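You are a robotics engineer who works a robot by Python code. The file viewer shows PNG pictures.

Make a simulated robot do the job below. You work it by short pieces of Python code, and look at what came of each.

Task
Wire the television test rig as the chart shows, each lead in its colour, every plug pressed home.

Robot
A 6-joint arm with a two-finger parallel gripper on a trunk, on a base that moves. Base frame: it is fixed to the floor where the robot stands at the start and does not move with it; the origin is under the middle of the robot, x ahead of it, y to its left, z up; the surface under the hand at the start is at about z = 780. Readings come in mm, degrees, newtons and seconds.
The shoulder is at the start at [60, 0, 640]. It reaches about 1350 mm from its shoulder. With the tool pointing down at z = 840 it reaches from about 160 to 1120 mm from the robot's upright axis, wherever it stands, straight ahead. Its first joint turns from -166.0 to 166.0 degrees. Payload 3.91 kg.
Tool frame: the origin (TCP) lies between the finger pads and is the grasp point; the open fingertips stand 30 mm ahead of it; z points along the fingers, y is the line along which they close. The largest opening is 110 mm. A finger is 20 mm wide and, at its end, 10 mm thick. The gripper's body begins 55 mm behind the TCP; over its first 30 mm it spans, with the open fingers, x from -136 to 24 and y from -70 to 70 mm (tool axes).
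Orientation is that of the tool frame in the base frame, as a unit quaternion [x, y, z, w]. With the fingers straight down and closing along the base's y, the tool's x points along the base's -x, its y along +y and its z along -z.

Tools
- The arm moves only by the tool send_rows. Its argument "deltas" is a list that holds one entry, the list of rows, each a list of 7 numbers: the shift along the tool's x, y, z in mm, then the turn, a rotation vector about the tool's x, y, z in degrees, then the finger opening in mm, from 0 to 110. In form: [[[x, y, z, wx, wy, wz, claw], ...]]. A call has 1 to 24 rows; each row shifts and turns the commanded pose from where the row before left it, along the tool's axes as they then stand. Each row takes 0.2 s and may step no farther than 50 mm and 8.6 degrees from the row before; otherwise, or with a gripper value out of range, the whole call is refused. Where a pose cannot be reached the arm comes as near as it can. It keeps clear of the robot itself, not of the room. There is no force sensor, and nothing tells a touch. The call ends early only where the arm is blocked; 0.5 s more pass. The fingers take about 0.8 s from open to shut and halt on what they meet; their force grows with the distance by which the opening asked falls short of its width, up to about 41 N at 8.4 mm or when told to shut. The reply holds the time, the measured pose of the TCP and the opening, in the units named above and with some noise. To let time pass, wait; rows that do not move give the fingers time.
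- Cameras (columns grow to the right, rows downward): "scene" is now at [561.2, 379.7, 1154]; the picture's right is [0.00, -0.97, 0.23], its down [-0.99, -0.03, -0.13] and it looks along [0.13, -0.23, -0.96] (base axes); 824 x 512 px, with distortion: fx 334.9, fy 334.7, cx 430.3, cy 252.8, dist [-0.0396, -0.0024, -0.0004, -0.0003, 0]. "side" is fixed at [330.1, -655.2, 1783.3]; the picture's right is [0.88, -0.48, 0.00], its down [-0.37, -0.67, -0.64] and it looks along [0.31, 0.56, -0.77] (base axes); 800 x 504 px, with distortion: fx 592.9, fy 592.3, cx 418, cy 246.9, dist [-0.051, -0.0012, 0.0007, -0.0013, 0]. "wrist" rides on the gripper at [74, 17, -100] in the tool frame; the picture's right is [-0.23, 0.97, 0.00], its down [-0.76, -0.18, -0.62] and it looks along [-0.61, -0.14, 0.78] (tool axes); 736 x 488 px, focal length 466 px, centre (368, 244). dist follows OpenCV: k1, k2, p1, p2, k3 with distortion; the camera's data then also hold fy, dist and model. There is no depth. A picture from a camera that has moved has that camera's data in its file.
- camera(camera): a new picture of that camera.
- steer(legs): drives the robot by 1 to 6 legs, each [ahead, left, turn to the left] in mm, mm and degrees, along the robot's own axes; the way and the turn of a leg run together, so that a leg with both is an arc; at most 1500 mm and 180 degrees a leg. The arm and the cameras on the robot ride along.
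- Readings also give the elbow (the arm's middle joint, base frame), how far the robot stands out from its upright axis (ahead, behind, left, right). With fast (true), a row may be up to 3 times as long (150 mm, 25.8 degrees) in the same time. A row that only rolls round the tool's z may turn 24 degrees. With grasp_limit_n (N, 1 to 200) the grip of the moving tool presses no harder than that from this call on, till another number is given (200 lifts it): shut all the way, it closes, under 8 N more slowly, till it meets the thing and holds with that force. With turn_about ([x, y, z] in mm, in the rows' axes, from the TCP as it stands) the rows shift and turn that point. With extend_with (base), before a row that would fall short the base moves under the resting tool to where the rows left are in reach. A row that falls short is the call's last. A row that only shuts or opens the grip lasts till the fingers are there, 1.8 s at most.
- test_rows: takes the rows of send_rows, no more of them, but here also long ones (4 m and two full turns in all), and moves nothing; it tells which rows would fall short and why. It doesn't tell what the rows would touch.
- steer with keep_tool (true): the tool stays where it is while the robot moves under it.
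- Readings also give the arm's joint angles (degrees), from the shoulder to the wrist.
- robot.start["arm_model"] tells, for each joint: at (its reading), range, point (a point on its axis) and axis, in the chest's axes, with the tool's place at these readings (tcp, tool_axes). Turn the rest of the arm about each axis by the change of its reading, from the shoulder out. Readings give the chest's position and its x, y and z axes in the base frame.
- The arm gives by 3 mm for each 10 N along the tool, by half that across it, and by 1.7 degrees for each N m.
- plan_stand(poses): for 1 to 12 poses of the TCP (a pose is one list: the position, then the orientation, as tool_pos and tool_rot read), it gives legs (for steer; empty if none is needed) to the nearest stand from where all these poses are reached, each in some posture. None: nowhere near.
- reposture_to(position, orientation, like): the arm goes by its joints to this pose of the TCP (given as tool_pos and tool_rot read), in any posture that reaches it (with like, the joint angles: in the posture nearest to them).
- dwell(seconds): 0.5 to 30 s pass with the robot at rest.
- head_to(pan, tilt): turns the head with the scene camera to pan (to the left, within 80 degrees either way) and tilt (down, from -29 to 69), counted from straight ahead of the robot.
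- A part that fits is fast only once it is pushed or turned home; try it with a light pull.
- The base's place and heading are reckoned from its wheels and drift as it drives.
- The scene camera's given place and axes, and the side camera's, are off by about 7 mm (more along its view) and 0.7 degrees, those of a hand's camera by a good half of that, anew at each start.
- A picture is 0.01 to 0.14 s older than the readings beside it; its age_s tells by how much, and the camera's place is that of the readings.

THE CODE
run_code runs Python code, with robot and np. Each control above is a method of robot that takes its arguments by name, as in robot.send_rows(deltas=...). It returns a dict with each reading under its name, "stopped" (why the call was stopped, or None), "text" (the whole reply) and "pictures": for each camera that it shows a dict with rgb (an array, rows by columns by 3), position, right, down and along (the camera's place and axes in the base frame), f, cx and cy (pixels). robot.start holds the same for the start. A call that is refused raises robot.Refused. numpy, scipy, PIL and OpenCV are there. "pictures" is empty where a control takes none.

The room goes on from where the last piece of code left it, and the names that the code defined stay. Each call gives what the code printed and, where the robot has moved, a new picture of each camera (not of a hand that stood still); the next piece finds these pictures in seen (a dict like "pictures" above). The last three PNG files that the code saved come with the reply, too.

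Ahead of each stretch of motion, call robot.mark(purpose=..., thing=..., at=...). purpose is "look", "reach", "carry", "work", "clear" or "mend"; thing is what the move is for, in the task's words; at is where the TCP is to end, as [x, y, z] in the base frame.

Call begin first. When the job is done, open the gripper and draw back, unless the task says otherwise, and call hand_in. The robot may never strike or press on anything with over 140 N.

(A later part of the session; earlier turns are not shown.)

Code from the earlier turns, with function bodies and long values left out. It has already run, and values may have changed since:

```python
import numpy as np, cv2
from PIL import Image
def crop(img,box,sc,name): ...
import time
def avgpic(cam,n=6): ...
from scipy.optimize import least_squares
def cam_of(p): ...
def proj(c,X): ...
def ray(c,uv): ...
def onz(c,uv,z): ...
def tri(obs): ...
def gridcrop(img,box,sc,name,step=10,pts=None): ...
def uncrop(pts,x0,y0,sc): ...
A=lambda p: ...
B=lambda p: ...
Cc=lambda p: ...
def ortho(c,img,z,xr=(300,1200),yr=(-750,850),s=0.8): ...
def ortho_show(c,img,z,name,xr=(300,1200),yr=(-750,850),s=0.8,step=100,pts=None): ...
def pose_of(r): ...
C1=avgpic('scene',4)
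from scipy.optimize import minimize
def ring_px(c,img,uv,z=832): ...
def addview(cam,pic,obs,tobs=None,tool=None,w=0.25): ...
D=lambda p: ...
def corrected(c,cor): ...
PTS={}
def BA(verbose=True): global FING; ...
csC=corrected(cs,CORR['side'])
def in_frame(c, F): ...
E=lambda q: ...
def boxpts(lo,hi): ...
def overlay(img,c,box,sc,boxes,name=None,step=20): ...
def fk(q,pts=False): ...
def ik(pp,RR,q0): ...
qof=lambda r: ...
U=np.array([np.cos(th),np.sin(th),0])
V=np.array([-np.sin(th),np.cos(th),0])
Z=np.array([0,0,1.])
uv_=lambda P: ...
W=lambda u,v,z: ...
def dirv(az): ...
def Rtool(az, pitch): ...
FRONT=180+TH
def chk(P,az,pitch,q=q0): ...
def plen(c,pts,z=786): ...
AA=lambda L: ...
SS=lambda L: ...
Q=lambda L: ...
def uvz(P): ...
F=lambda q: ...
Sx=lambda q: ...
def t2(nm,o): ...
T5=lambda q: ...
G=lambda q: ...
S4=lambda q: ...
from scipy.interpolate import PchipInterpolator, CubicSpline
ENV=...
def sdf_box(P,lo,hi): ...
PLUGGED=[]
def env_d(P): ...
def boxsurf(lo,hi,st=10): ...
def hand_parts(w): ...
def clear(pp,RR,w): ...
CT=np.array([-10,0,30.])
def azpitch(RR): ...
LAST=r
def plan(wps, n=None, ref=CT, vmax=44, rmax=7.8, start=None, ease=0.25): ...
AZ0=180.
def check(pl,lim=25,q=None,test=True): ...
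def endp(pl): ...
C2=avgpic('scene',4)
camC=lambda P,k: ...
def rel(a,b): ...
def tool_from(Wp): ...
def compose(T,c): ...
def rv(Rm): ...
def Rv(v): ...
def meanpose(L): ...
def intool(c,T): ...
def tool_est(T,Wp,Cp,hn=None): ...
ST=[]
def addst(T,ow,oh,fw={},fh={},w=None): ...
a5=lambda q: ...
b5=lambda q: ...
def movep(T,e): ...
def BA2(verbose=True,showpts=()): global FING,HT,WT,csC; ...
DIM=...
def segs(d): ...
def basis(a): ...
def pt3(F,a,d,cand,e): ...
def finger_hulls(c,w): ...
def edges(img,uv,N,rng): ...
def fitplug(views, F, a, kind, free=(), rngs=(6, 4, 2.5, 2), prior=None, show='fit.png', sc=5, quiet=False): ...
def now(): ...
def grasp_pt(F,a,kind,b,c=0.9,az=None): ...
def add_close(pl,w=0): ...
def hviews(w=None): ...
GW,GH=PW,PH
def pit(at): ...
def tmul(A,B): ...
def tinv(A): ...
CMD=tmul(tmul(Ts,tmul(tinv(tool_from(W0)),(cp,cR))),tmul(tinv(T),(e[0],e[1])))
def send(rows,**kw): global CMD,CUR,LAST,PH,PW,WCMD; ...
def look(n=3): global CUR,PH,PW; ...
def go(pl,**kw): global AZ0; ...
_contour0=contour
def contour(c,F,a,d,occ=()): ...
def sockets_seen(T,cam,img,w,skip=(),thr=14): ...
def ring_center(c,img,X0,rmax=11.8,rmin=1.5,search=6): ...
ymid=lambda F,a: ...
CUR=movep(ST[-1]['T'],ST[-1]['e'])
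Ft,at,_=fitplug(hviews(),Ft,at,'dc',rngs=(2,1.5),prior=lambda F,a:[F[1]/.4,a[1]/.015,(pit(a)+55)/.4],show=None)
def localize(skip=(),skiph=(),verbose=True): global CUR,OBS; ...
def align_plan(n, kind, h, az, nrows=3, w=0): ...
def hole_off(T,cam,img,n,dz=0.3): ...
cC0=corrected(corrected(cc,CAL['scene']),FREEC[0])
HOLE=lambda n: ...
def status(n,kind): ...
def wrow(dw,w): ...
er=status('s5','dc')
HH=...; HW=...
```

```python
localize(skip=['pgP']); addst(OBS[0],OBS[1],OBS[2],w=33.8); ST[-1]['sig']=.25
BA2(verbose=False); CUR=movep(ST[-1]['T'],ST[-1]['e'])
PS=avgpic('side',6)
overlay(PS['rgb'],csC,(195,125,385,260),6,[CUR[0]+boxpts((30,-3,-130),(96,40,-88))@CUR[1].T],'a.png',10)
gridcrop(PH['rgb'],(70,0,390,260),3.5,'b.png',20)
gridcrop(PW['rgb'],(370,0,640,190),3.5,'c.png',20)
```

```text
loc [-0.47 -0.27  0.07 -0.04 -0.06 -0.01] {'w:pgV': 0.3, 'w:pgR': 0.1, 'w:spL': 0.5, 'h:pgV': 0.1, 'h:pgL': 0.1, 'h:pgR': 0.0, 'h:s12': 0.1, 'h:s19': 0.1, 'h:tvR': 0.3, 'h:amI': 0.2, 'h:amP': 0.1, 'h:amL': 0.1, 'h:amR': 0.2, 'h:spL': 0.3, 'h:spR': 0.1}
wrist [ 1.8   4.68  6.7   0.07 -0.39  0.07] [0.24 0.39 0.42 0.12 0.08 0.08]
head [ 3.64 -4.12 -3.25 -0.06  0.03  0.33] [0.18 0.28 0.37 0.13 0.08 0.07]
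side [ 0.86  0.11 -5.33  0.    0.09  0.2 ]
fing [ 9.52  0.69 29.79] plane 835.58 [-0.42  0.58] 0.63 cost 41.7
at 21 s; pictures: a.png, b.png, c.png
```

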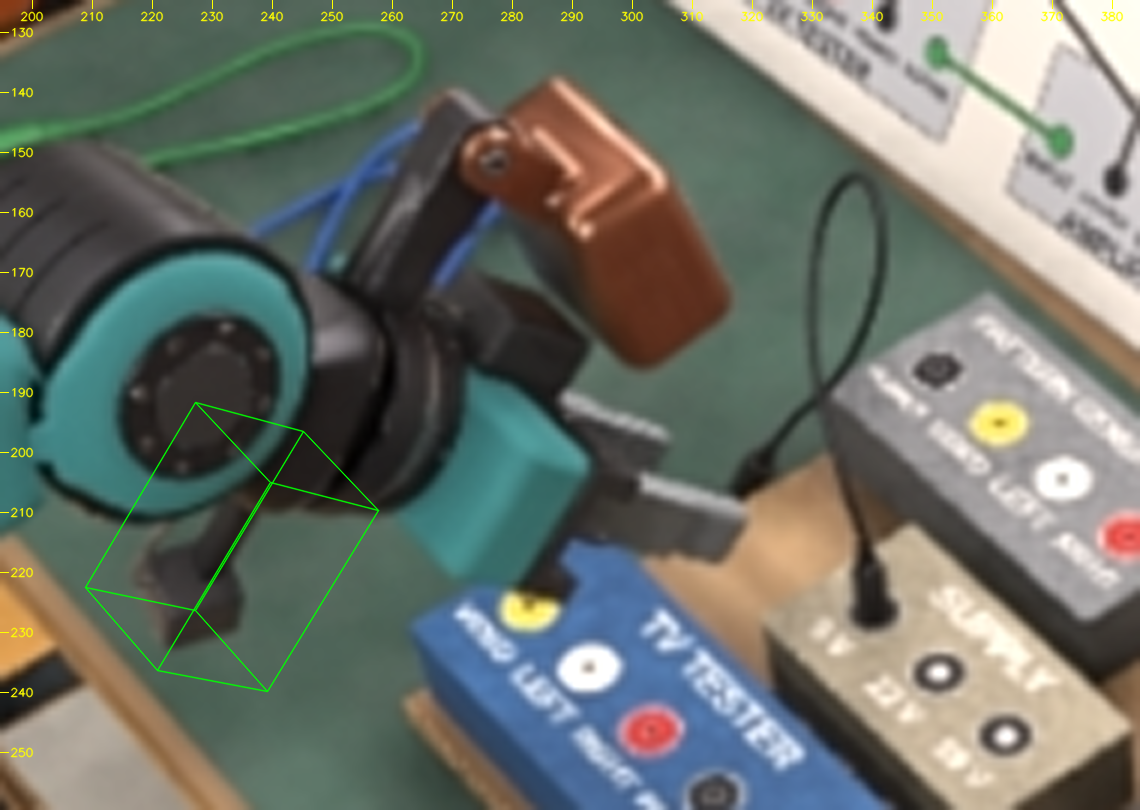

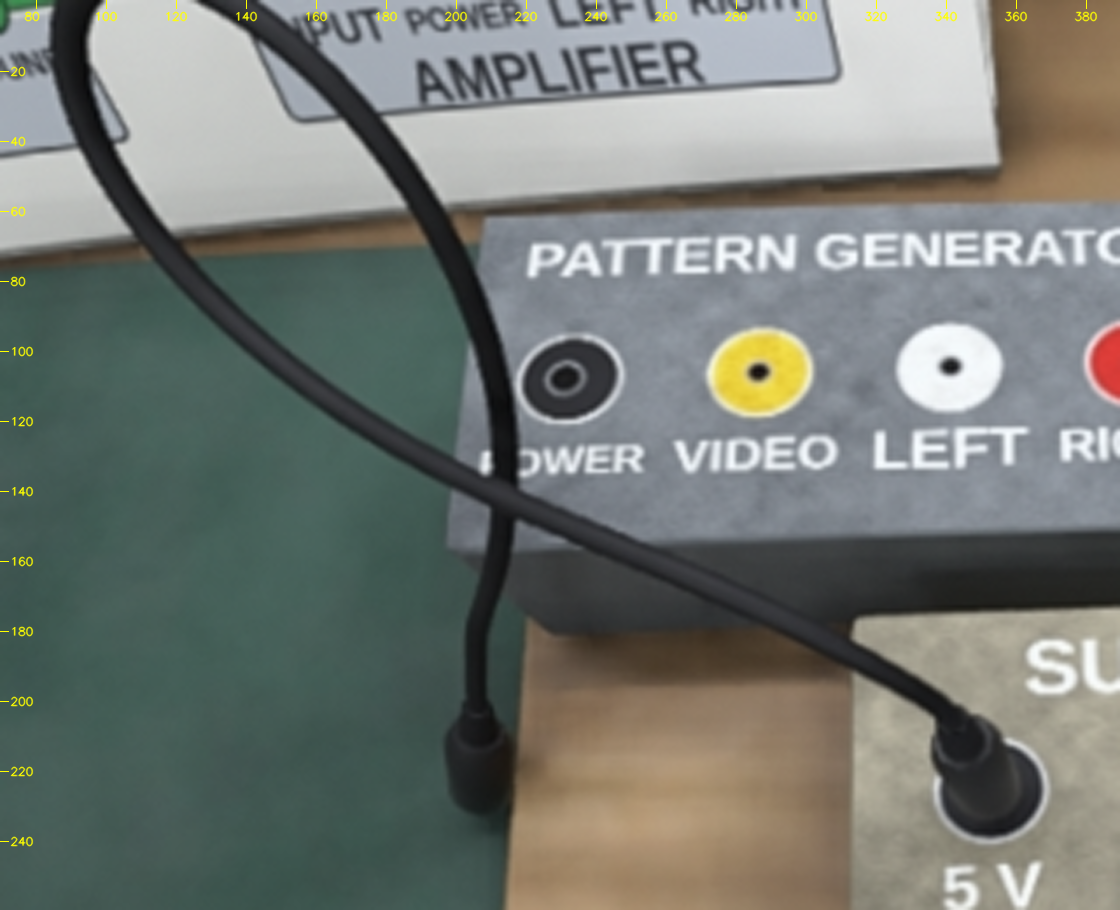

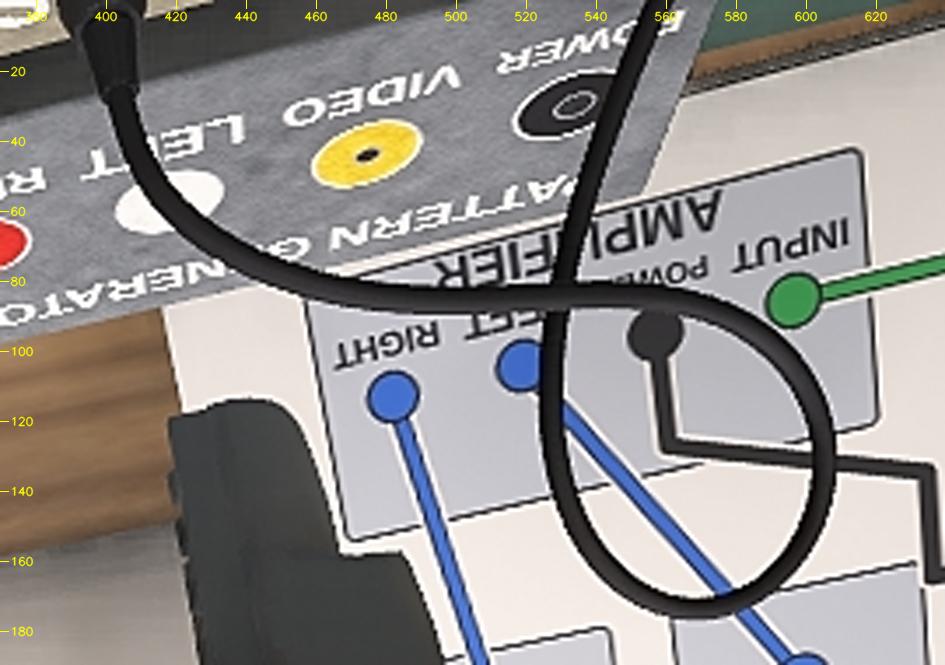

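```python
def resamp(L,n=200):
    L=np.array(L,float); s=np.r_[0,np.cumsum(np.linalg.norm(np.diff(L,axis=0),axis=1))]; return CubicSpline(s,L)(np.linspace(0,s[-1],n))
from scipy.spatial import cKDTree
def curve3d(views,init,nc=10):
    X0=resamp(init,nc); tr=[(c,resamp(L,300)) for c,L in views]
    def res(x):
        X=resamp(x.reshape(-1,3),80); o=[]
        for c,L in tr:
            uv=proj(c,resamp(x.reshape(-1,3),300)); o.append(cKDTree(uv).query(L[::8])[0])
        Xc=x.reshape(-1,3); d=np.linalg.norm(np.diff(Xc,axis=0),axis=1); o.append((d-d.mean())*.1); o.append(np.diff(Xc,2,axis=0).ravel()*.02); o.append((Xc[0]-X0[0])*2); o.append((Xc[-1]-X0[-1])*2)
        return np.concatenate(o)
    o=least_squares(res,X0.ravel()); X=resamp(o.x.reshape(-1,3),100); return X,np.sqrt(np.mean(o.fun**2))
hC=compose(CUR,HT); wCw=compose(CUR,WT)
Hh=lambda L:uncrop(L,70,0,3.5); Ww=lambda L:uncrop(L,370,0,3.5); Sd=lambda L:uncrop(L,195,125,6)
rear,e_=tri([(hC,Hh([(476,710)])[0]),(csC,Sd([(770,450)])[0])]); front,e2=tri([(hC,Hh([(480,790)])[0]),(csC,Sd([(742,490)])[0])]); print(uv_(rear),e_,uv_(front),e2)
a_=(front-rear)/np.linalg.norm(front-rear)
Fk1,ak1,_=fitplug([(hC,PH['rgb'],[]),(csC,PS['rgb'],[])],rear+a_*35,a_,'dc',rngs=(3,2,1.5))
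print(uv_(Fk1),uv_(ak1),'tip',uv_(Fk1+9.6*ak1))
X,e_=curve3d([(hC,Hh([(955,718),(860,655),(700,578),(505,495),(330,400),(180,270),(95,130),(68,30)])),(hC,Hh([(250,12),(340,100),(430,220),(490,370),(505,500),(480,620),(476,710)])),
 (wCw,Ww([(120,95),(150,180),(220,250),(330,290),(480,298),(640,295),(760,335),(820,430),(800,550),(700,608),(600,560),(553,450),(557,300),(595,160),(655,10)])),
 (csC,Sd([(866,560),(845,480),(822,400),(812,300),(825,210),(855,175),(880,215),(878,290),(850,360),(815,405),(770,450)]))],
 [PTS['s5']+36*Z,W(625,70,905),W(650,130,915),W(690,175,930),W(690,150,965),W(675,130,930),W(660,140,880),Fk1-36*ak1],12)
print(e_,np.linalg.norm(np.diff(X,axis=0),axis=1).sum()); print(uvz(X[::7]).round())
```

```text
[645.12 145.75 816.65] [[-0.0, 0.2], [0.1, -0.0]] [637.76 160.54 787.94] [[0.0, -0.1], [-0.0, 0.0]]
fit F [589.47 288.43 791.12] axis [-0.28  0.4  -0.87] n [59, 19] med res px 0.17 {}
[636.87 158.3  791.12] [-0.19  0.45 -0.87] tip [635.03 162.63 782.76]
4.8713388297887334 2029.752869910021
[[ 618.   37.  876.]
 [ 685.  144.  913.]
 [ 749.  182. 1010.]
 [ 699.  172. 1125.]
 [ 623.  132. 1261.]
 [ 606.   76. 1422.]
 [ 631.   11. 1551.]
 [ 649.  -59. 1574.]
 [ 631. -125. 1470.]
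 [ 591. -167. 1313.]
 [ 550. -167. 1174.]
 [ 546. -101. 1060.]
 [ 619.   49.  965.]
 [ 689.  132.  934.]
 [ 655.  131.  838.]]
at 21 s; pictures: fit.png
```

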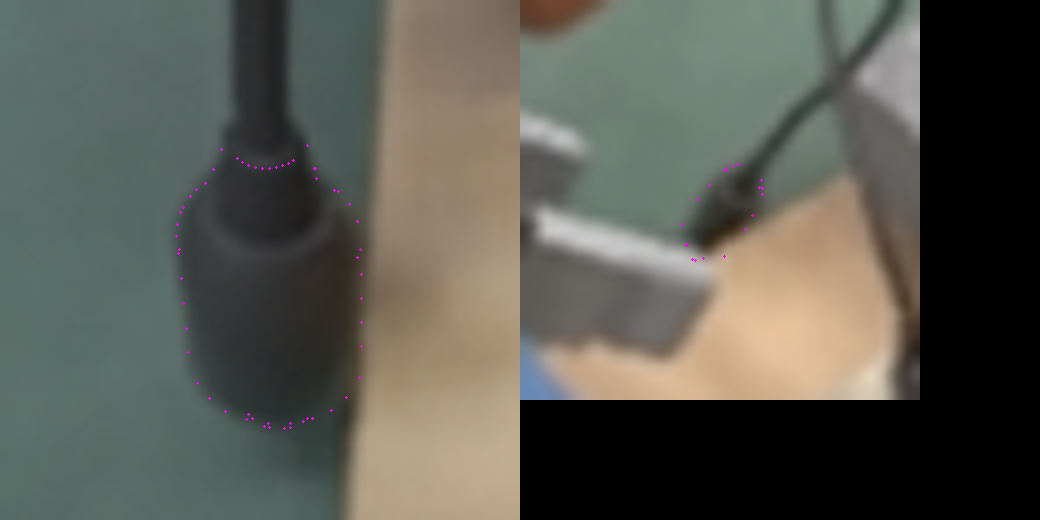

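```python
def curve3d(views,init,nc=10,L0=338):
    X0=resamp(init,nc); tr=[(c,resamp(L,300)) for c,L in views]
    def res(x):
        Xc=x.reshape(-1,3); X=resamp(Xc,300); o=[]
        for c,L in tr:
            uv=proj(c,X); k=cKDTree(uv).query(L[::8])[1].clip(1,298); t=uv[k+1]-uv[k-1]; t/=np.linalg.norm(t,axis=1)[:,None]+1e-9; dv=L[::8]-uv[k]
            o.append(dv[:,0]*t[:,1]-dv[:,1]*t[:,0]); o.append((dv*t).sum(1)*.3)
        d=np.linalg.norm(np.diff(Xc,axis=0),axis=1); o.append((d-L0/(nc-1)*.98)*.3); o.append(np.diff(Xc,2,axis=0).ravel()*.03); o.append((Xc[0]-X0[0])*2); o.append((Xc[-1]-X0[-1])*2); o.append((Xc-X0).ravel()*.01)
        return np.concatenate(o)
    o=least_squares(res,X0.ravel(),diff_step=1e-4); X=resamp(o.x.reshape(-1,3),100); return X,np.sqrt(np.mean(o.fun**2))
X,e_=curve3d([(hC,Hh([(955,718),(860,655),(700,578),(505,495),(330,400),(180,270),(95,130),(68,30)])),(hC,Hh([(250,12),(340,100),(430,220),(490,370),(505,500),(480,620),(476,710)])),
 (wCw,Ww([(120,95),(150,180),(220,250),(330,290),(480,298),(640,295),(760,335),(820,430),(800,550),(700,608),(600,560),(553,450),(557,300),(595,160),(655,10)])),
 (csC,Sd([(866,560),(845,480),(822,400),(812,300),(825,210),(855,175),(880,215),(878,290),(850,360),(815,405),(770,450)]))],
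 [PTS['s5']+36*Z,W(625,70,900),W(650,130,905),W(680,165,920),W(690,150,945),W(675,120,920),W(660,130,870),Fk1-36*ak1],12)
print(e_,np.linalg.norm(np.diff(X,axis=0),axis=1).sum()); print(uvz(X[::7]).round().tolist())
```

```text
1.3836171263200794 610.0736399195005
[[617.0, 38.0, 872.0], [625.0, 62.0, 904.0], [649.0, 108.0, 904.0], [674.0, 136.0, 915.0], [685.0, 119.0, 944.0], [675.0, 96.0, 907.0], [658.0, 108.0, 874.0], [672.0, 96.0, 912.0], [678.0, 122.0, 912.0], [684.0, 159.0, 914.0], [704.0, 153.0, 954.0], [707.0, 128.0, 933.0], [692.0, 114.0, 887.0], [668.0, 120.0, 857.0], [647.0, 139.0, 829.0]]
at 21 s; pictures: none, as the robot has not moved
```

```python
def expm(w):
    th=np.linalg.norm(w,axis=-1)[...,None,None]+1e-12; K=np.zeros(w.shape[:-1]+(3,3)); K[...,0,1]=-w[...,2];K[...,0,2]=w[...,1];K[...,1,0]=w[...,2];K[...,1,2]=-w[...,0];K[...,2,0]=-w[...,1];K[...,2,1]=w[...,0]
    return np.eye(3)+np.sin(th)/th*K+(1-np.cos(th))/th**2*K@K, np.eye(3)-(1-np.cos(th))/th**2*K+(th-np.sin(th))/th**3*K@K
class Rod:
    # frames: x along the lead (from held plug to free plug), z = up when it lay on the table. units mm; EI in (cable weight per mm)*mm^3
    def __init__(s,line,d0,d1,kind,Lg=120,mp=250,N=22,mem=1.,gj=.8):
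        X=resamp(line,400); L=np.r_[0,np.cumsum(np.linalg.norm(np.diff(X,axis=0),axis=1))]; X=np.array([np.interp(np.linspace(0,L[-1],N+1),L,X[:,k]) for k in range(2)]).T
        t=np.diff(X,axis=0); h=np.unwrap(np.r_[np.arctan2(-d0[1],-d0[0]),np.arctan2(t[:,1],t[:,0]),np.arctan2(d1[1],d1[0])])
        s.k0=np.diff(h); s.l=L[-1]/N; s.N=N; s.d=DIM[kind]; s.Lg=Lg; s.mp=mp; s.mem=mem; s.gj=gj; s.x=np.zeros((N+1,3)); s.x[:,2]=s.k0
    def shape(s,x,P0,R0):
        E,J=expm(x); Rs=[];Rm=R0
        for e in E: Rm=Rm@e; Rs.append(Rm)
        Rs=np.array(Rs); ln=np.r_[np.full(s.N,s.l),s.d['l3']+s.d['lp']]
        P=P0+np.vstack([np.zeros(3),np.cumsum(Rs[:,:,0]*ln[:,None],0)]); return P,Rs,J
    def pts(s,P,Rs):  # cable nodes, then plug rear, body rear, face, tip
        a=Rs[-1][:,0]; return np.vstack([P[:-1],P[-2]+a*(s.d['l3']-s.d['l1']),P[-2]+a*s.d['l3'],P[-1]])
    def solve(s,F0,R0,ext=None,it=400):
        P0=F0+R0[:,0]*s.d['l3']; k=s.Lg**3/s.l*np.array([s.gj,1,1]); kk=np.ones((s.N+1,1))*k; kk[0]*=2; kk[-1]*=2
        w=np.r_[0,np.full(s.N-1,s.l),s.l/2,s.mp*.55,s.mp*.4,s.mp*.05]; x0=np.zeros((s.N+1,3)); x0[:,2]=s.k0*s.mem; sc=s.Lg**3/s.l
        def f(xf):
            x=xf.reshape(-1,3); P,Rs,J=s.shape(x,P0,R0); Q=s.pts(P,Rs); E=.5*(kk*(x-x0)**2).sum()+(w*Q[:,2]).sum(); G=np.zeros_like(Q); G[:,2]=w
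            if ext: e2,g2=ext(Q,Rs); E+=e2; G=G+g2
            cF=np.cumsum(G[::-1],0)[::-1]; cM=np.cumsum(np.cross(Q,G)[::-1],0)[::-1]
            M=cM[1:s.N+2]-np.cross(P[:s.N+1],cF[1:s.N+2])
            g=kk*(x-x0)+np.einsum('nji,nj->ni',J,np.einsum('nji,nj->ni',Rs,M))
            return E/sc,g.ravel()/sc
        o=minimize(f,s.x.ravel(),jac=True,method='L-BFGS-B',options=dict(maxiter=it,ftol=1e-13,gtol=1e-6,maxcor=30)); s.x=o.x.reshape(-1,3)
        P,Rs,_=s.shape(s.x,P0,R0); s.Q=s.pts(P,Rs); s.a=Rs[-1][:,0]; s.Rend=Rs[-1]; return s.Q
line1=onz(cC0,AA([(1010,418),(1003,370),(980,325),(912,272),(850,235),(790,175),(769,115),(790,65),(835,46),(880,58),(910,95),(924,165),(912,270),(897,370),(900,430)]),783)
def rodframe(az,down):  # held plug heading az, pitched down by 'down' degrees
    d=dirv(az); s_,c_=np.sin(np.radians(down)),np.cos(np.radians(down)); a=c_*d-s_*Z; up=s_*d+c_*Z; return np.array([-a,np.cross(up,-a),up]).T
obs=[(hC,Hh([(955,718),(860,655),(700,578),(505,495),(330,400),(180,270),(95,130),(68,30),(250,12),(340,100),(430,220),(490,370),(505,500),(480,620),(476,710)])),
 (wCw,Ww([(120,95),(150,180),(220,250),(330,290),(480,298),(640,295),(760,335),(820,430),(800,550),(700,608),(600,560),(553,450),(557,300),(595,160),(655,10)])),
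 (csC,Sd([(866,560),(845,480),(822,400),(812,300),(825,210),(855,175),(880,215),(878,290),(850,360),(815,405),(770,450)]))]
tip1=Fk1+9.6*ak1
def pin(Q,Rs):
    g=np.zeros_like(Q); dv=Q[-1]-tip1; g[-1]=60*dv; return 30*dv@dv,g
best=[]
for mem in(1,.5,0):
  for Lg in(70,90,110,140,180):
    for mp in(100,300):
        rd=Rod(line1,dirv(186),dirv(185),'dc',Lg,mp,mem=mem); Q_=rd.solve(HOLE('s5'),rodframe(FRONT,90),pin)
        er=np.concatenate([cKDTree(proj(c,resamp(Q_[:-3],300))).query(L)[0]*np.linalg.norm(c['c']-Q_[10])/c['K'][0,0] for c,L in obs])
        best.append((np.sqrt((er**2).mean()).round(1),mem,Lg,mp,uv_(rd.a).round(2).tolist(),uv_(Q_[Q_[:,2].argmax()]).round().tolist()))
for b_ in sorted(best)[:10]: print(b_)
```

```text
(np.float64(12.5), 0.5, 180, 100, [-0.51, 0.29, -0.81], [679.0, 115.0, 973.0])
(np.float64(12.6), 0.5, 180, 300, [-0.52, 0.29, -0.8], [682.0, 115.0, 970.0])
(np.float64(18.9), 0.5, 140, 100, [-0.6, 0.42, -0.68], [686.0, 99.0, 960.0])
(np.float64(23.1), 0.5, 140, 300, [-0.62, 0.46, -0.64], [692.0, 96.0, 955.0])
(np.float64(27.7), 1, 180, 100, [0.07, 0.3, -0.95], [624.0, 129.0, 970.0])
(np.float64(28.4), 1, 180, 300, [0.07, 0.3, -0.95], [625.0, 131.0, 967.0])
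(np.float64(29.0), 0, 140, 300, [-0.22, -0.43, -0.88], [641.0, 119.0, 965.0])
(np.float64(29.6), 0, 140, 100, [-0.06, -0.44, -0.89], [629.0, 119.0, 968.0])
(np.float64(29.7), 0, 180, 100, [-0.05, -0.37, -0.93], [628.0, 116.0, 970.0])
(np.float64(29.7), 0, 180, 300, [-0.05, -0.38, -0.93], [628.0, 118.0, 968.0])
at 21 s; pictures: none, as the robot has not moved
```

```python
CAB={'black1':resamp([PTS['s5']+36*Z,W(625,62,902),W(649,108,904),W(672,140,908),W(688,162,920),W(704,153,954),W(707,128,935),W(692,114,890),W(668,120,857),Fk1-36*ak1],70)}
_env0=env_d
def env_d(P):
    o=_env0(P)
    for k,X in CAB.items(): o['cab_'+k]=cKDTree(X).query(P)[0]-2.5
    return o
def grasp_free(F,a,kind,alpha,az=None,depth=9.5,gap=2.8):
    # tool pose for a plug of any lean; depth: distance of the plug axis from the corner (-10,30); gap: face beyond corner (10,30)
    az0=np.degrees(np.arctan2(a[1],a[0])); az=az0 if az is None else az; az=AZ0+((az-AZ0+180)%360-180)
    down=np.degrees(np.arctan2(-a[2],a@dirv(az))); pitch=90-alpha-down
    s_,c_=np.sin(np.radians(alpha)),np.cos(np.radians(alpha)); pt=np.array([s_,0,c_]); nt=np.array([c_,0,-s_])
    Ft=CT+pt*(20*s_+gap)+nt*depth; Rm=Rtool(az,pitch)
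    pp=(F-a*13)-Rm@(Ft-pt*13)
    return pp+Rm@CT,az,pitch,Ft,pt
C,az,pt_,Ft0,at0=grasp_free(Fk1,ak1,'dc',66,depth=8); print(uv_(C),az,pt_,Ft0)
Rm=Rtool(az,pt_); print({k:round(v,1) for k,v in clear(C-Rm@CT,Rm,30).items() if v<25})
pre=C-Rm[:,2]*48
pl=plan([(W(560,160,915),155,-40,34),(pre,az,pt_,34)],n=14); check(pl,test=False)
```

```text
[643.62 142.36 805.57] 125.06916088431511 -36.64535870734835 [12.5   0.   31.26]
{('finger', 'table'): np.float64(13.6), ('finger', 'board'): np.float64(0.3), ('finger', 'pg'): np.float64(9.0), ('finger', 'cab_black1'): np.float64(15.8), ('head', 'cab_black1'): np.float64(1.1)}
rows 14 max step 33.5 6.4 qmin [-48. -26. 111. -43.  37.  13.] qmax [-19.   5. 127.  -8.  74. 113.] dq [ 7.  3.  2. 10.  6. 17.] OK
  near: {}
at 21 s; pictures: none, as the robot has not moved
```

```python
robot.mark(purpose="reach",thing="black lead, second plug",at=endp(pl))
go(pl); localize()
def wviews(side=True):
    w=LAST['width']; v=[(compose(CUR,WT),PW['rgb'],finger_hulls(WT,w)),(compose(CUR,HT),PH['rgb'],finger_hulls(HT,w))]
    return v
Fk1,ak1,_=fitplug(wviews(),Fk1,ak1,'dc',rngs=(9,6,4,2.5,2)); print(uv_(Fk1),uv_(ak1))
```

```text
t 24.4 pos [568.32 320.79 862.89] err [0.28 1.85 0.71] vs cmd [-1.35  0.63  2.27] rot err [-0.05  0.11 -0.31] w 33.8 q [-43.9   4.5 111.4 -37.7  74.5 113. ]
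loc [ 0.59  0.64 -0.13 -0.05 -0.02  0.03] {'w:tvV': 1.2, 'w:tvL': 1.0, 'w:tvR': 1.0, 'w:tvP': 0.7, 'h:pgP': 0.2, 'h:tvV': 0.7, 'h:tvL': 0.5, 'h:tvR': 0.4}
fit F [590.27 288.62 788.44] axis [-0.29  0.38 -0.88] n [107, 116] med res px 0.42 {}
[637.7  158.32 788.44] [-0.2   0.44 -0.88]
at 24 s; pictures: scene, wrist, side, fit.png
```

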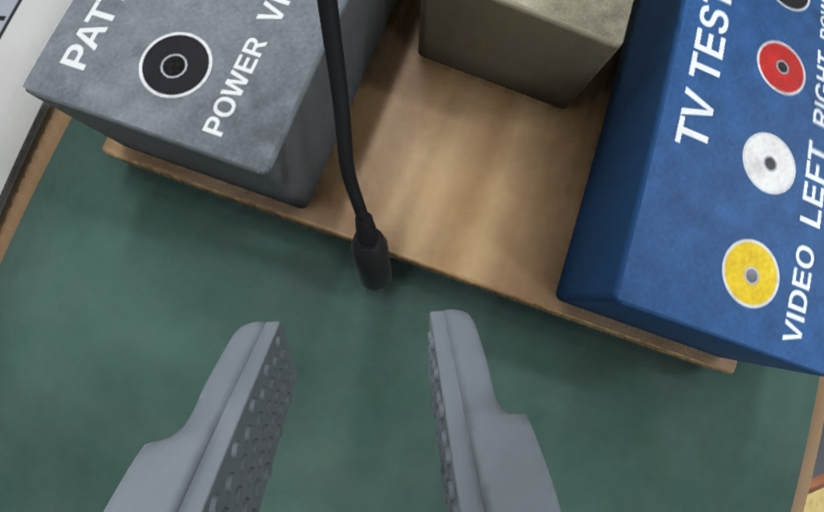

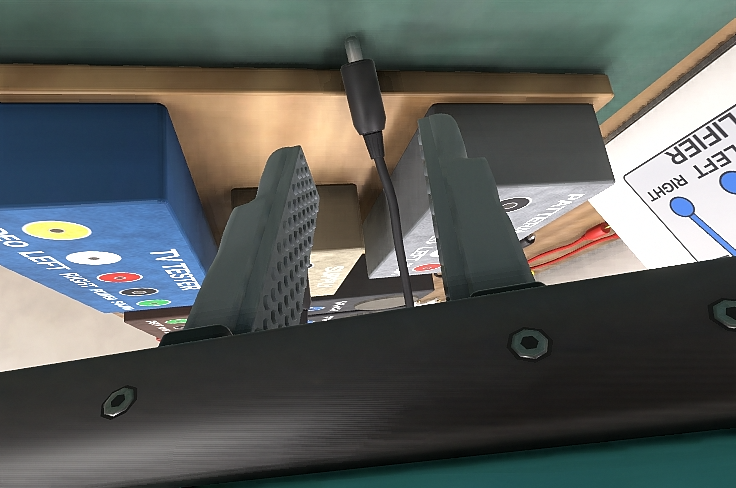

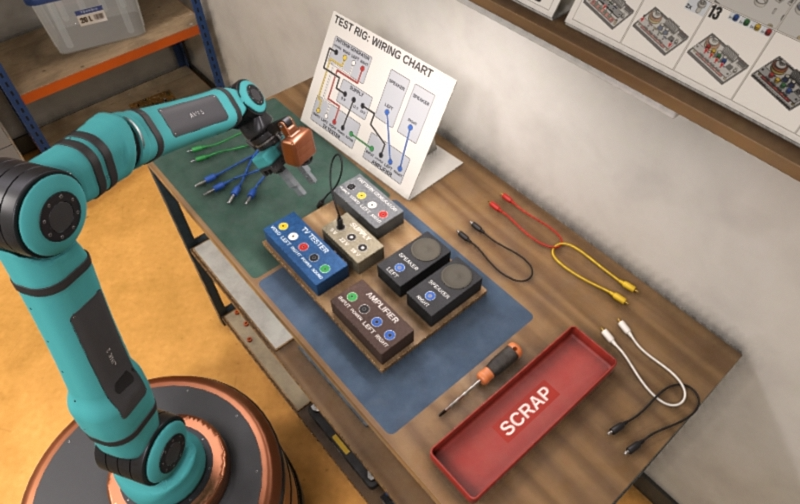

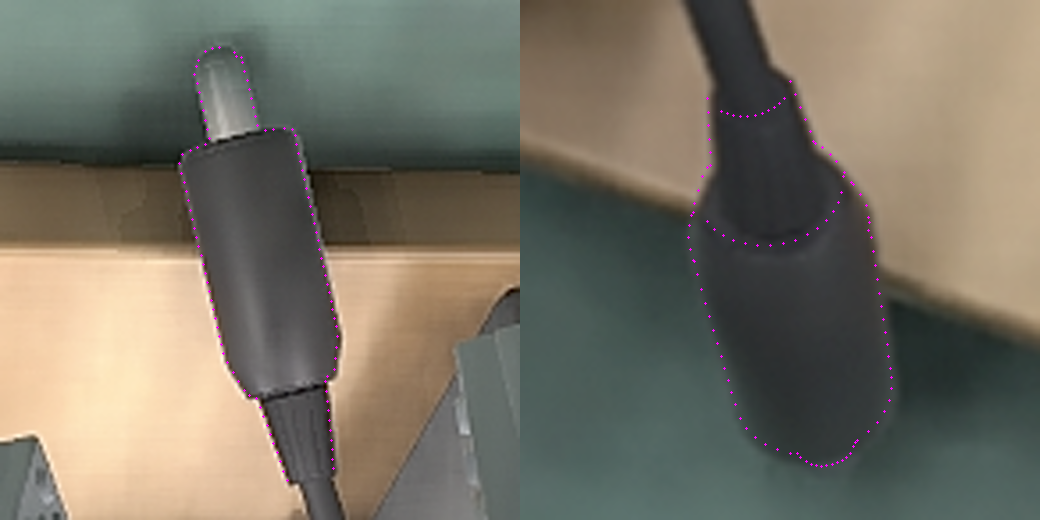

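```python
T0=OBS[0]; ow=sockets_seen(CUR,WT,PW['rgb'],33.8); oh=sockets_seen(CUR,HT,PH['rgb'],33.8)
addst(T0,{k:v[0] for k,v in ow.items() if v[1]<55 and k[:2]=='tv'},{k:v[0] for k,v in oh.items() if v[1]<40},w=33.8); ST[-1]['sig']=.3
BA2(verbose=False); CUR=movep(ST[-1]['T'],ST[-1]['e']); print(ST[-1]['e'])
for k,cam in(('wrist',WT),('scene',HT)): print({n:(proj(compose(CUR,cam),PTS[n])[0]-uv).round(1).tolist() for n,uv in ST[-1]['obs'][k].items()})
Fk1,ak1,_=fitplug(wviews(),Fk1,ak1,'dc',rngs=(4,2.5,2),show=None); print(uv_(Fk1),uv_(ak1))
hC=compose(CUR,HT); print('board edge',uvz(onz(hC,[(450,275),(540,303)],792.5)))
C,az,pt_,Ft0,at0=grasp_free(Fk1,ak1,'dc',65,depth=7.5,gap=5.5); print(uv_(C),az,pt_,Ft0)
pl=add_close(plan([(C,az,pt_,28)],n=6)); check(pl,test=False)
```

```text
wrist [ 1.86  4.84  6.42  0.09 -0.41  0.06] [0.23 0.36 0.4  0.1  0.08 0.07]
head [ 3.53 -4.12 -3.16 -0.09  0.07  0.32] [0.17 0.26 0.36 0.11 0.08 0.07]
side [ 1.21 -0.1  -5.54 -0.01  0.06  0.21]
fing [ 9.51  0.69 29.76] plane 835.61 [-0.54  0.42] 0.57 cost 51.6
[0.5  0.37 0.05 0.02 0.02 0.  ]
{'tvV': [0.0, 0.4], 'tvL': [-0.4, 0.2], 'tvR': [-0.3, 0.3], 'tvP': [-0.2, 0.1]}
{'pgP': [-0.1, 0.1], 'tvV': [-0.2, -0.1], 'tvL': [-0.3, -0.0], 'tvR': [-0.2, -0.0]}
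fit F [590.05 288.48 788.57] axis [-0.29  0.38 -0.88] n [106, 116] med res px 0.41 {}
[637.45 158.23 788.57] [-0.2   0.43 -0.88]
board edge [[608.7  148.62 792.5 ]
 [569.79 147.2  792.5 ]]
[645.04 142.04 805.73] 127.23679646250376 -36.43984419969632 [14.58  0.   33.19]
rows 7 max step 10.9 0.5 qmin [-44.   5. 111. -40.  68. 112.] qmax [-41.   6. 115. -38.  74. 113.] dq [1. 0. 1. 0. 1. 0.] OK
  near: {('head', 'cab_black1'): (np.float64(-0.4), 6), ('finger', 'board'): (np.float64(0.6), 6), ('finger', 'cab_black1'): (np.float64(8.2), 6), ('finger', 'pg'): (np.float64(9.0), 5), ('finger', 'table'): (np.float64(13.9), 6)}
at 24 s; pictures: none, as the robot has not moved
```

```python
ENV['board']=((480,-264,700),(759,149,792.8))
robot.mark(purpose="reach",thing="black lead, second plug",at=endp(pl))
go(pl)
Ft,at,_=fitplug(hviews(),Ft0,at0,'dc',rngs=(10,7,4,2.5,2),prior=ymid); print(pit(at))
```

```text
t 26.5 pos [583.94 294.   825.33] err [-1.27 -0.84  1.41] vs cmd [-2.23  0.23  3.63] rot err [-0.33  0.22  0.22] w 10.7 q [-41.1   5.1 115.1 -39.8  68.4 111.6]
fit F [16.25 -0.38 31.71] axis [ 0.93 -0.01  0.36] n [70, 40] med res px 0.37 {}
-68.72099186013178
at 26 s; pictures: scene, wrist, side, fit.png
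```

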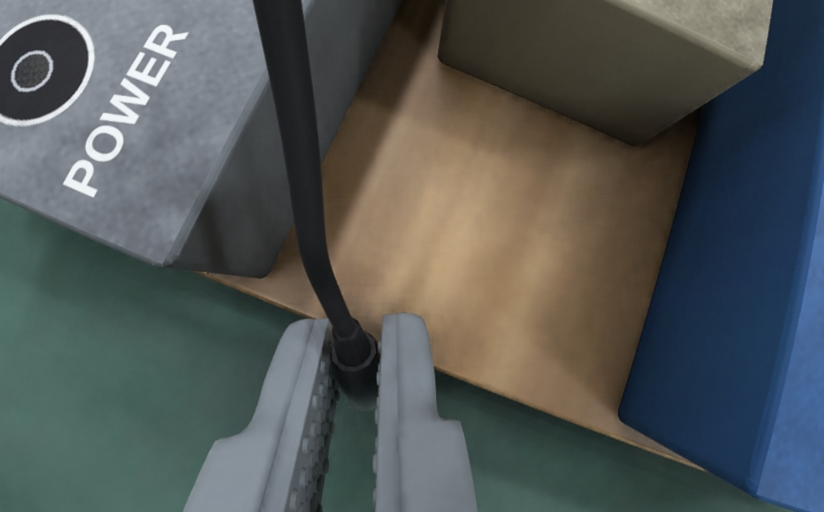

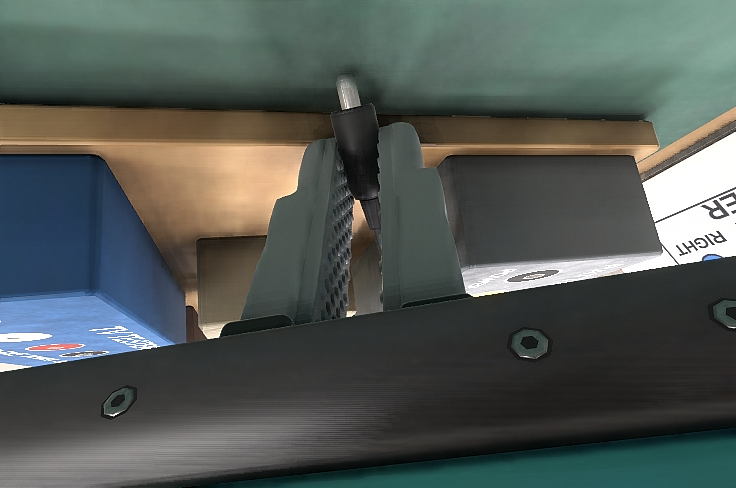

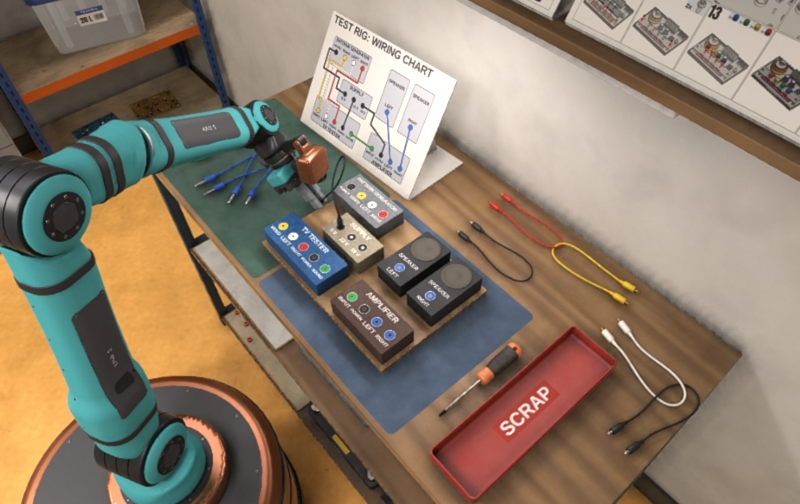

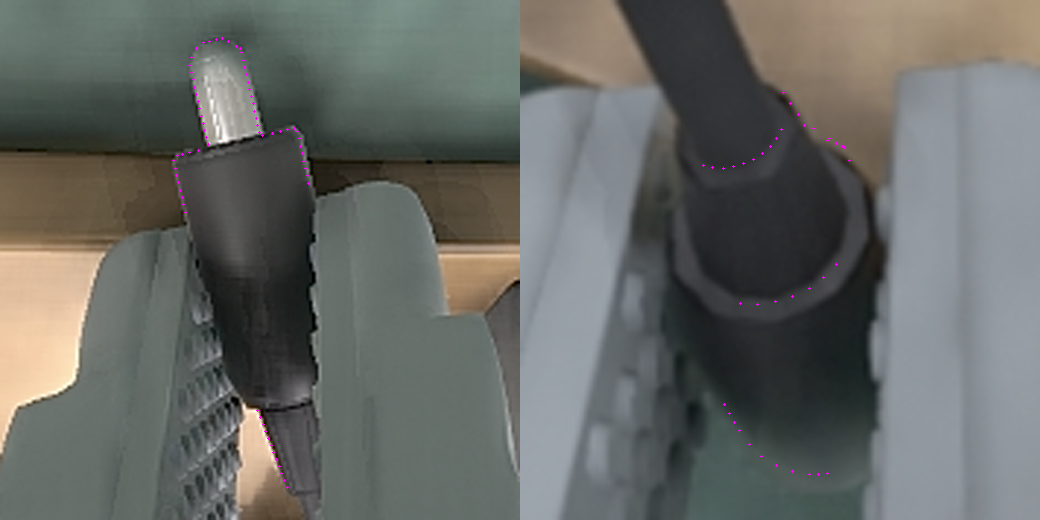

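```python
def contour(c,F,a,d,occ=()):
    C,N,e=_contour0(c,F,a,d,occ)
    an=np.linspace(0,2*np.pi,36,endpoint=False); C2_=[];N2=[]
    h4=cv2.convexHull(np.vstack([proj(c,pt3(F,a,d,np.c_[np.full(36,4),np.full(36,t),an],e)) for t in(0,1)]).astype(np.float32))
    old=proj(c,pt3(F,a,d,C,e)) if len(C) else np.zeros((1,2))
    for seg,t in((3,1),(4,1),(4,0)):
        cd=np.c_[np.full(36,seg),np.full(36,t),an]; P=pt3(F,a,d,cd,e); uv=proj(c,P); cen=P.mean(0); tg=np.roll(uv,-1,0)-np.roll(uv,1,0); n=np.c_[tg[:,1],-tg[:,0]]; n/=np.linalg.norm(n,axis=1)[:,None]+1e-9
        vd=c['c']-cen; dist=np.linalg.norm(vd); vd/=dist
        if vd@a>-0.6 or dist>105: continue
        side=vd-a*(vd@a); side/=np.linalg.norm(side)
        for k in range(36):
            rad=(P[k]-cen)/np.linalg.norm(P[k]-cen); q=tuple(map(float,uv[k]))
            ok=(cv2.pointPolygonTest(h4,q,True)<-2) if seg==3 else rad@side>(.6 if t==1 else 0)
            if ok and all(cv2.pointPolygonTest(h,q,True)<-2.5 for h in occ) and np.linalg.norm(old-uv[k],axis=1).min()>2: C2_.append(cd[k]); N2.append(n[k])
    if C2_: C=np.vstack([C.reshape(-1,3),C2_]); N=np.vstack([N.reshape(-1,2),N2])
    return C,N,e
def gradimg(img):
    f=cv2.GaussianBlur(np.sqrt(img.astype(np.float32)/255)*255,(0,0),.8); f=f-.5*f.mean(-1,keepdims=True)
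    return cv2.Sobel(f,cv2.CV_32F,1,0)/8,cv2.Sobel(f,cv2.CV_32F,0,1)/8
def escore(c,G,F,a,d,C,N,e):
    uv=proj(c,pt3(F,a,d,C,e)).astype(np.float32)[None]
    gx=cv2.remap(G[0],uv[...,0],uv[...,1],cv2.INTER_LINEAR)[0]; gy=cv2.remap(G[1],uv[...,0],uv[...,1],cv2.INTER_LINEAR)[0]
    g=np.linalg.norm(gx*N[:,:1]+gy*N[:,1:],axis=1); return np.mean(g/(g+2.5))
def inhand(F,a,kind,span=(3,3,7),aprior=None,show='fit.png'):
    d=DIM[kind]; vs=hviews(); Gs=[gradimg(v[1]) for v in vs]; F=np.array(F,float); a=np.array(a,float)
    for it,(sp,st) in enumerate(((span,(.5,.3,1.5)),((.5,.6,2),(.25,.15,.5)))):
        cs_=[contour(c,F,a,d,occ) for c,_,occ in vs]; al=np.arctan2(a[0],a[2]); G_=F-a*14; best=[]
        for da in np.arange(-sp[2],sp[2]+.01,st[2]):
            t=al+np.radians(da); p_=np.array([np.sin(t),a[1],np.cos(t)]); n_=np.array([np.cos(t),0,-np.sin(t)])
            for ds in np.arange(-sp[0],sp[0]+.01,st[0]):
                for dt in np.arange(-sp[1],sp[1]+.01,st[1]):
                    F_=G_+p_*(14+ds)+n_*dt; s=sum(escore(v[0],G,F_,p_,d,*cn) for v,G,cn in zip(vs,Gs,cs_))
                    if aprior is not None: s-=.002*(np.degrees(t)-aprior)**2
                    best.append((s,F_,p_))
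        s,F,a=max(best,key=lambda b:b[0])
    F1,a1,_=fitplug(vs,F,a,kind,rngs=(1.8,1.5),prior=ymid,show=show,quiet=True)
    print('grid',F,round(-pit(a),1),round(s,2),'refined',F1,round(-pit(a1),1),'yaw',np.degrees(a1[1]).round(1))
    return F1,a1
t0=time.time(); Ft,at=inhand(Ft0,at0,'dc'); print(time.time()-t0)
PW_,PH_=PW,PH; PW,PH=HW,HH; inhand([10,0,37.7],[.82,0,.57],'dc',show='fit2.png'); PW,PH=PW_,PH_
```

```text
grid [15.72  0.   31.72] 68.0 1.33 refined [16.18 -0.26 31.62] 68.6 yaw -0.1
1.9368503093719482
grid [10.41  0.   37.1 ] 58.2 1.34 refined [10.28  0.09 37.18] 57.8 yaw -0.2
at 26 s; pictures: fit.png, fit2.png
```

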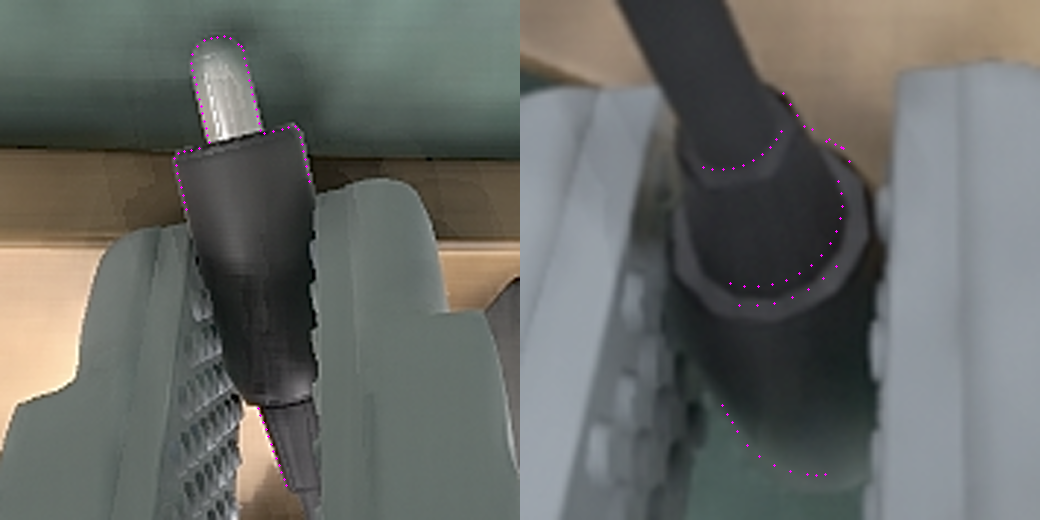

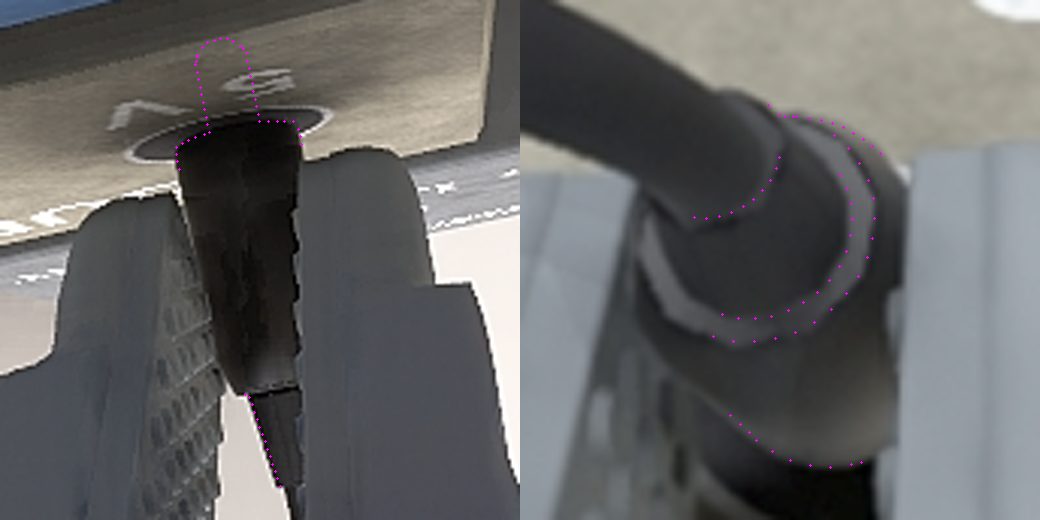

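```python
def rims(c,F,a,d):
    an=np.linspace(0,2*np.pi,60); e=basis(a)
    return [proj(c,pt3(F,a,d,np.c_[np.full(60,s),np.full(60,t),an],e)) for s,t in((2,0),(3,0),(3,1),(4,0),(4,1))]
def showrims(img,c,F,a,d,box,sc):
    g=(255*(img/255.)**.6).astype(np.uint8); im=gridcrop(g,box,sc,None,10); im2=im.copy()
    for L in rims(c,F,a,d):
        for q in ((L-[box[0],box[1]]+.5)*sc-.5)[::2]: cv2.circle(im2,(int(round(q[0])),int(round(q[1]))),1,(255,0,255),-1)
    return np.hstack([im,im2])
Image.fromarray(showrims(PH['rgb'],HT,Ft,at,DIM['dc'],(315,300,395,420),8)).save('a.png')
Image.fromarray(showrims(PW['rgb'],WT,Ft,at,DIM['dc'],(315,65,405,245),5)).save('b.png')
```

```text
at 26 s; pictures: a.png, b.png
```

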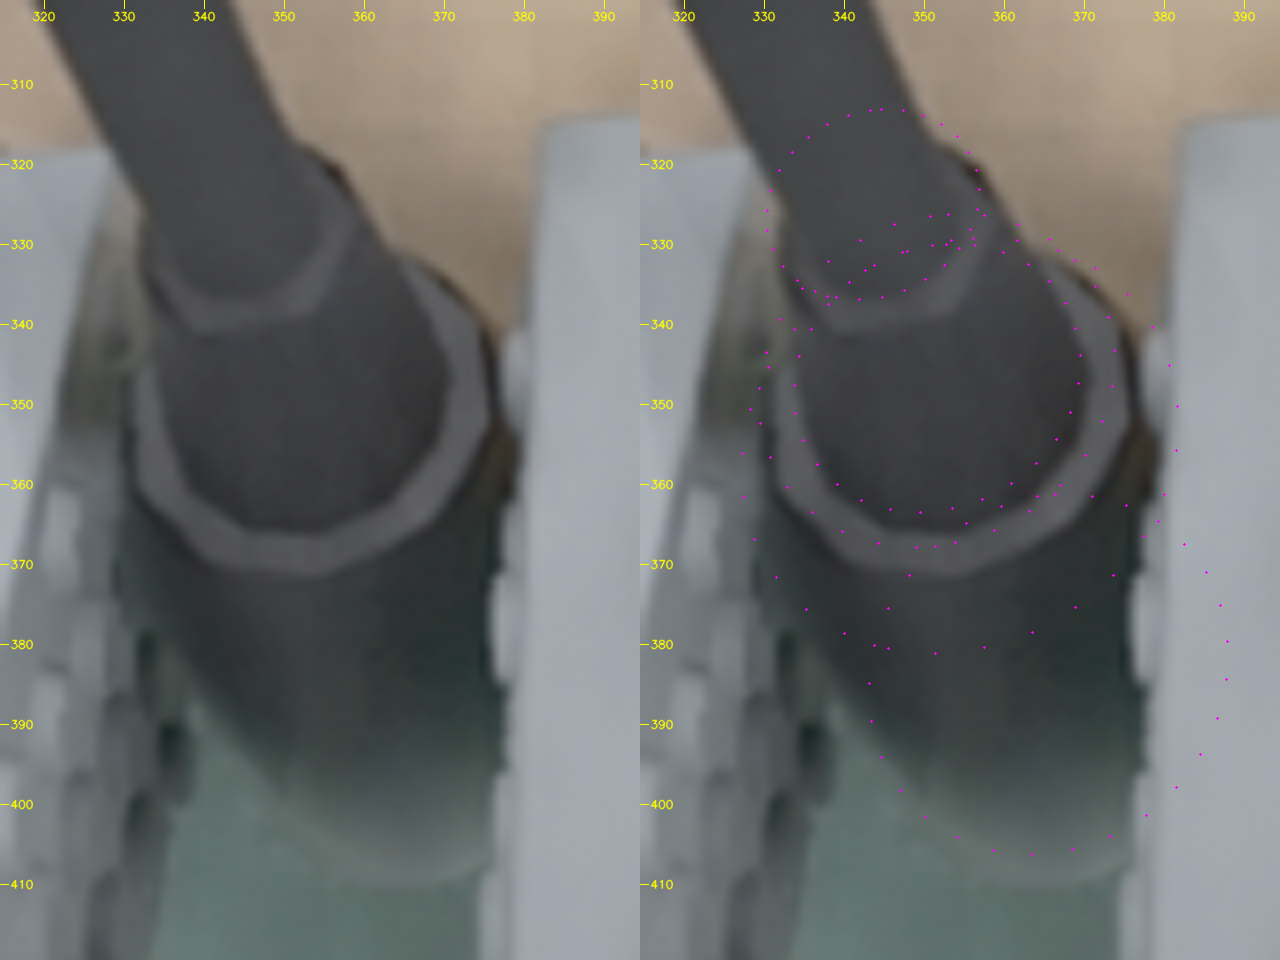

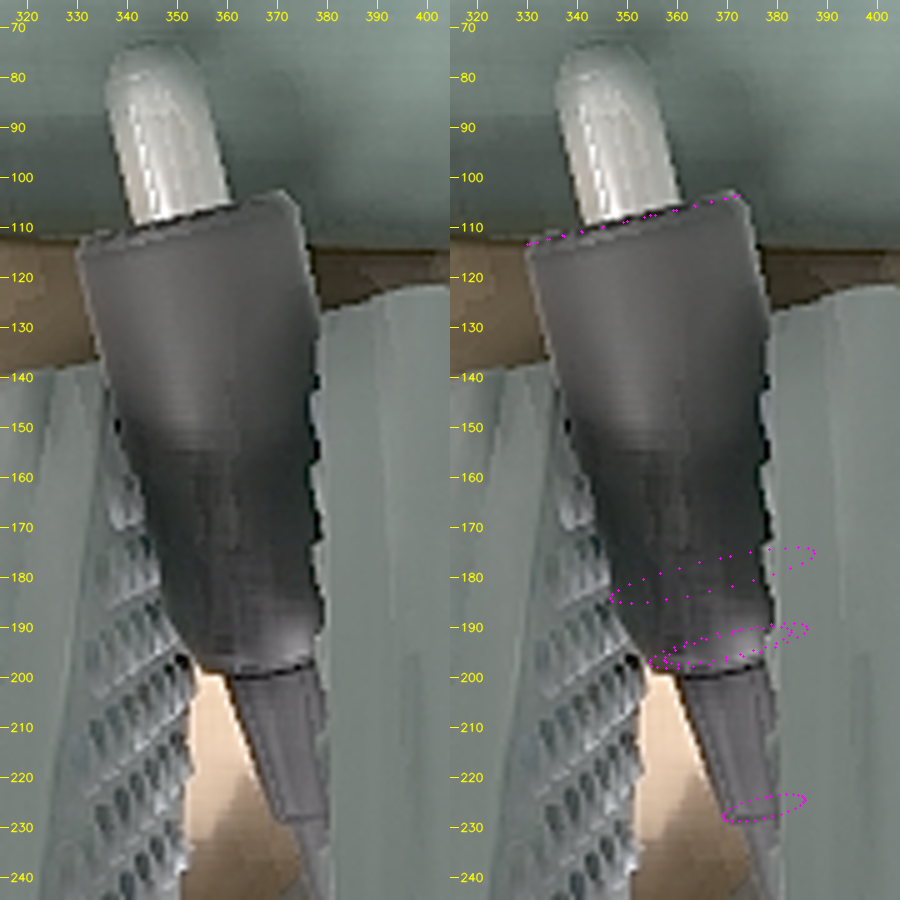

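```python
print(LAST['head pan, tilt'])
def rect_f(img,cam,w,sy,s=14):
    zz,yy=np.meshgrid(np.arange(34,-2,-1/s),np.arange(-4,16,1/s),indexing='ij')
    uv=proj(cam,np.c_[np.full(zz.size,-FING[0]),sy*(w/2+yy.ravel()),zz.ravel()]).reshape(zz.shape+(2,)).astype(np.float32)
    im=cv2.remap((255*(img/255.)**.7).astype(np.uint8),uv[...,0],uv[...,1],cv2.INTER_CUBIC)
    cv2.line(im,(int((4+FING[1])*s),0),(int((4+FING[1])*s),25),(255,0,255),1); cv2.line(im,(0,int((34-FING[2])*s)),(25,int((34-FING[2])*s)),(255,0,255),1)
    return im
rowsI=[np.hstack([rect_f(P['rgb'],HT,w,sy) for P,w in((C1,110),(C2,36.1),(GH,10.7),(HH,10.7),(PH,10.7))]) for sy in(1,-1)]
Image.fromarray(np.vstack(rowsI)).save('a.png')
```

```text
[-5.4, 29.6]
at 26 s; pictures: a.png
```

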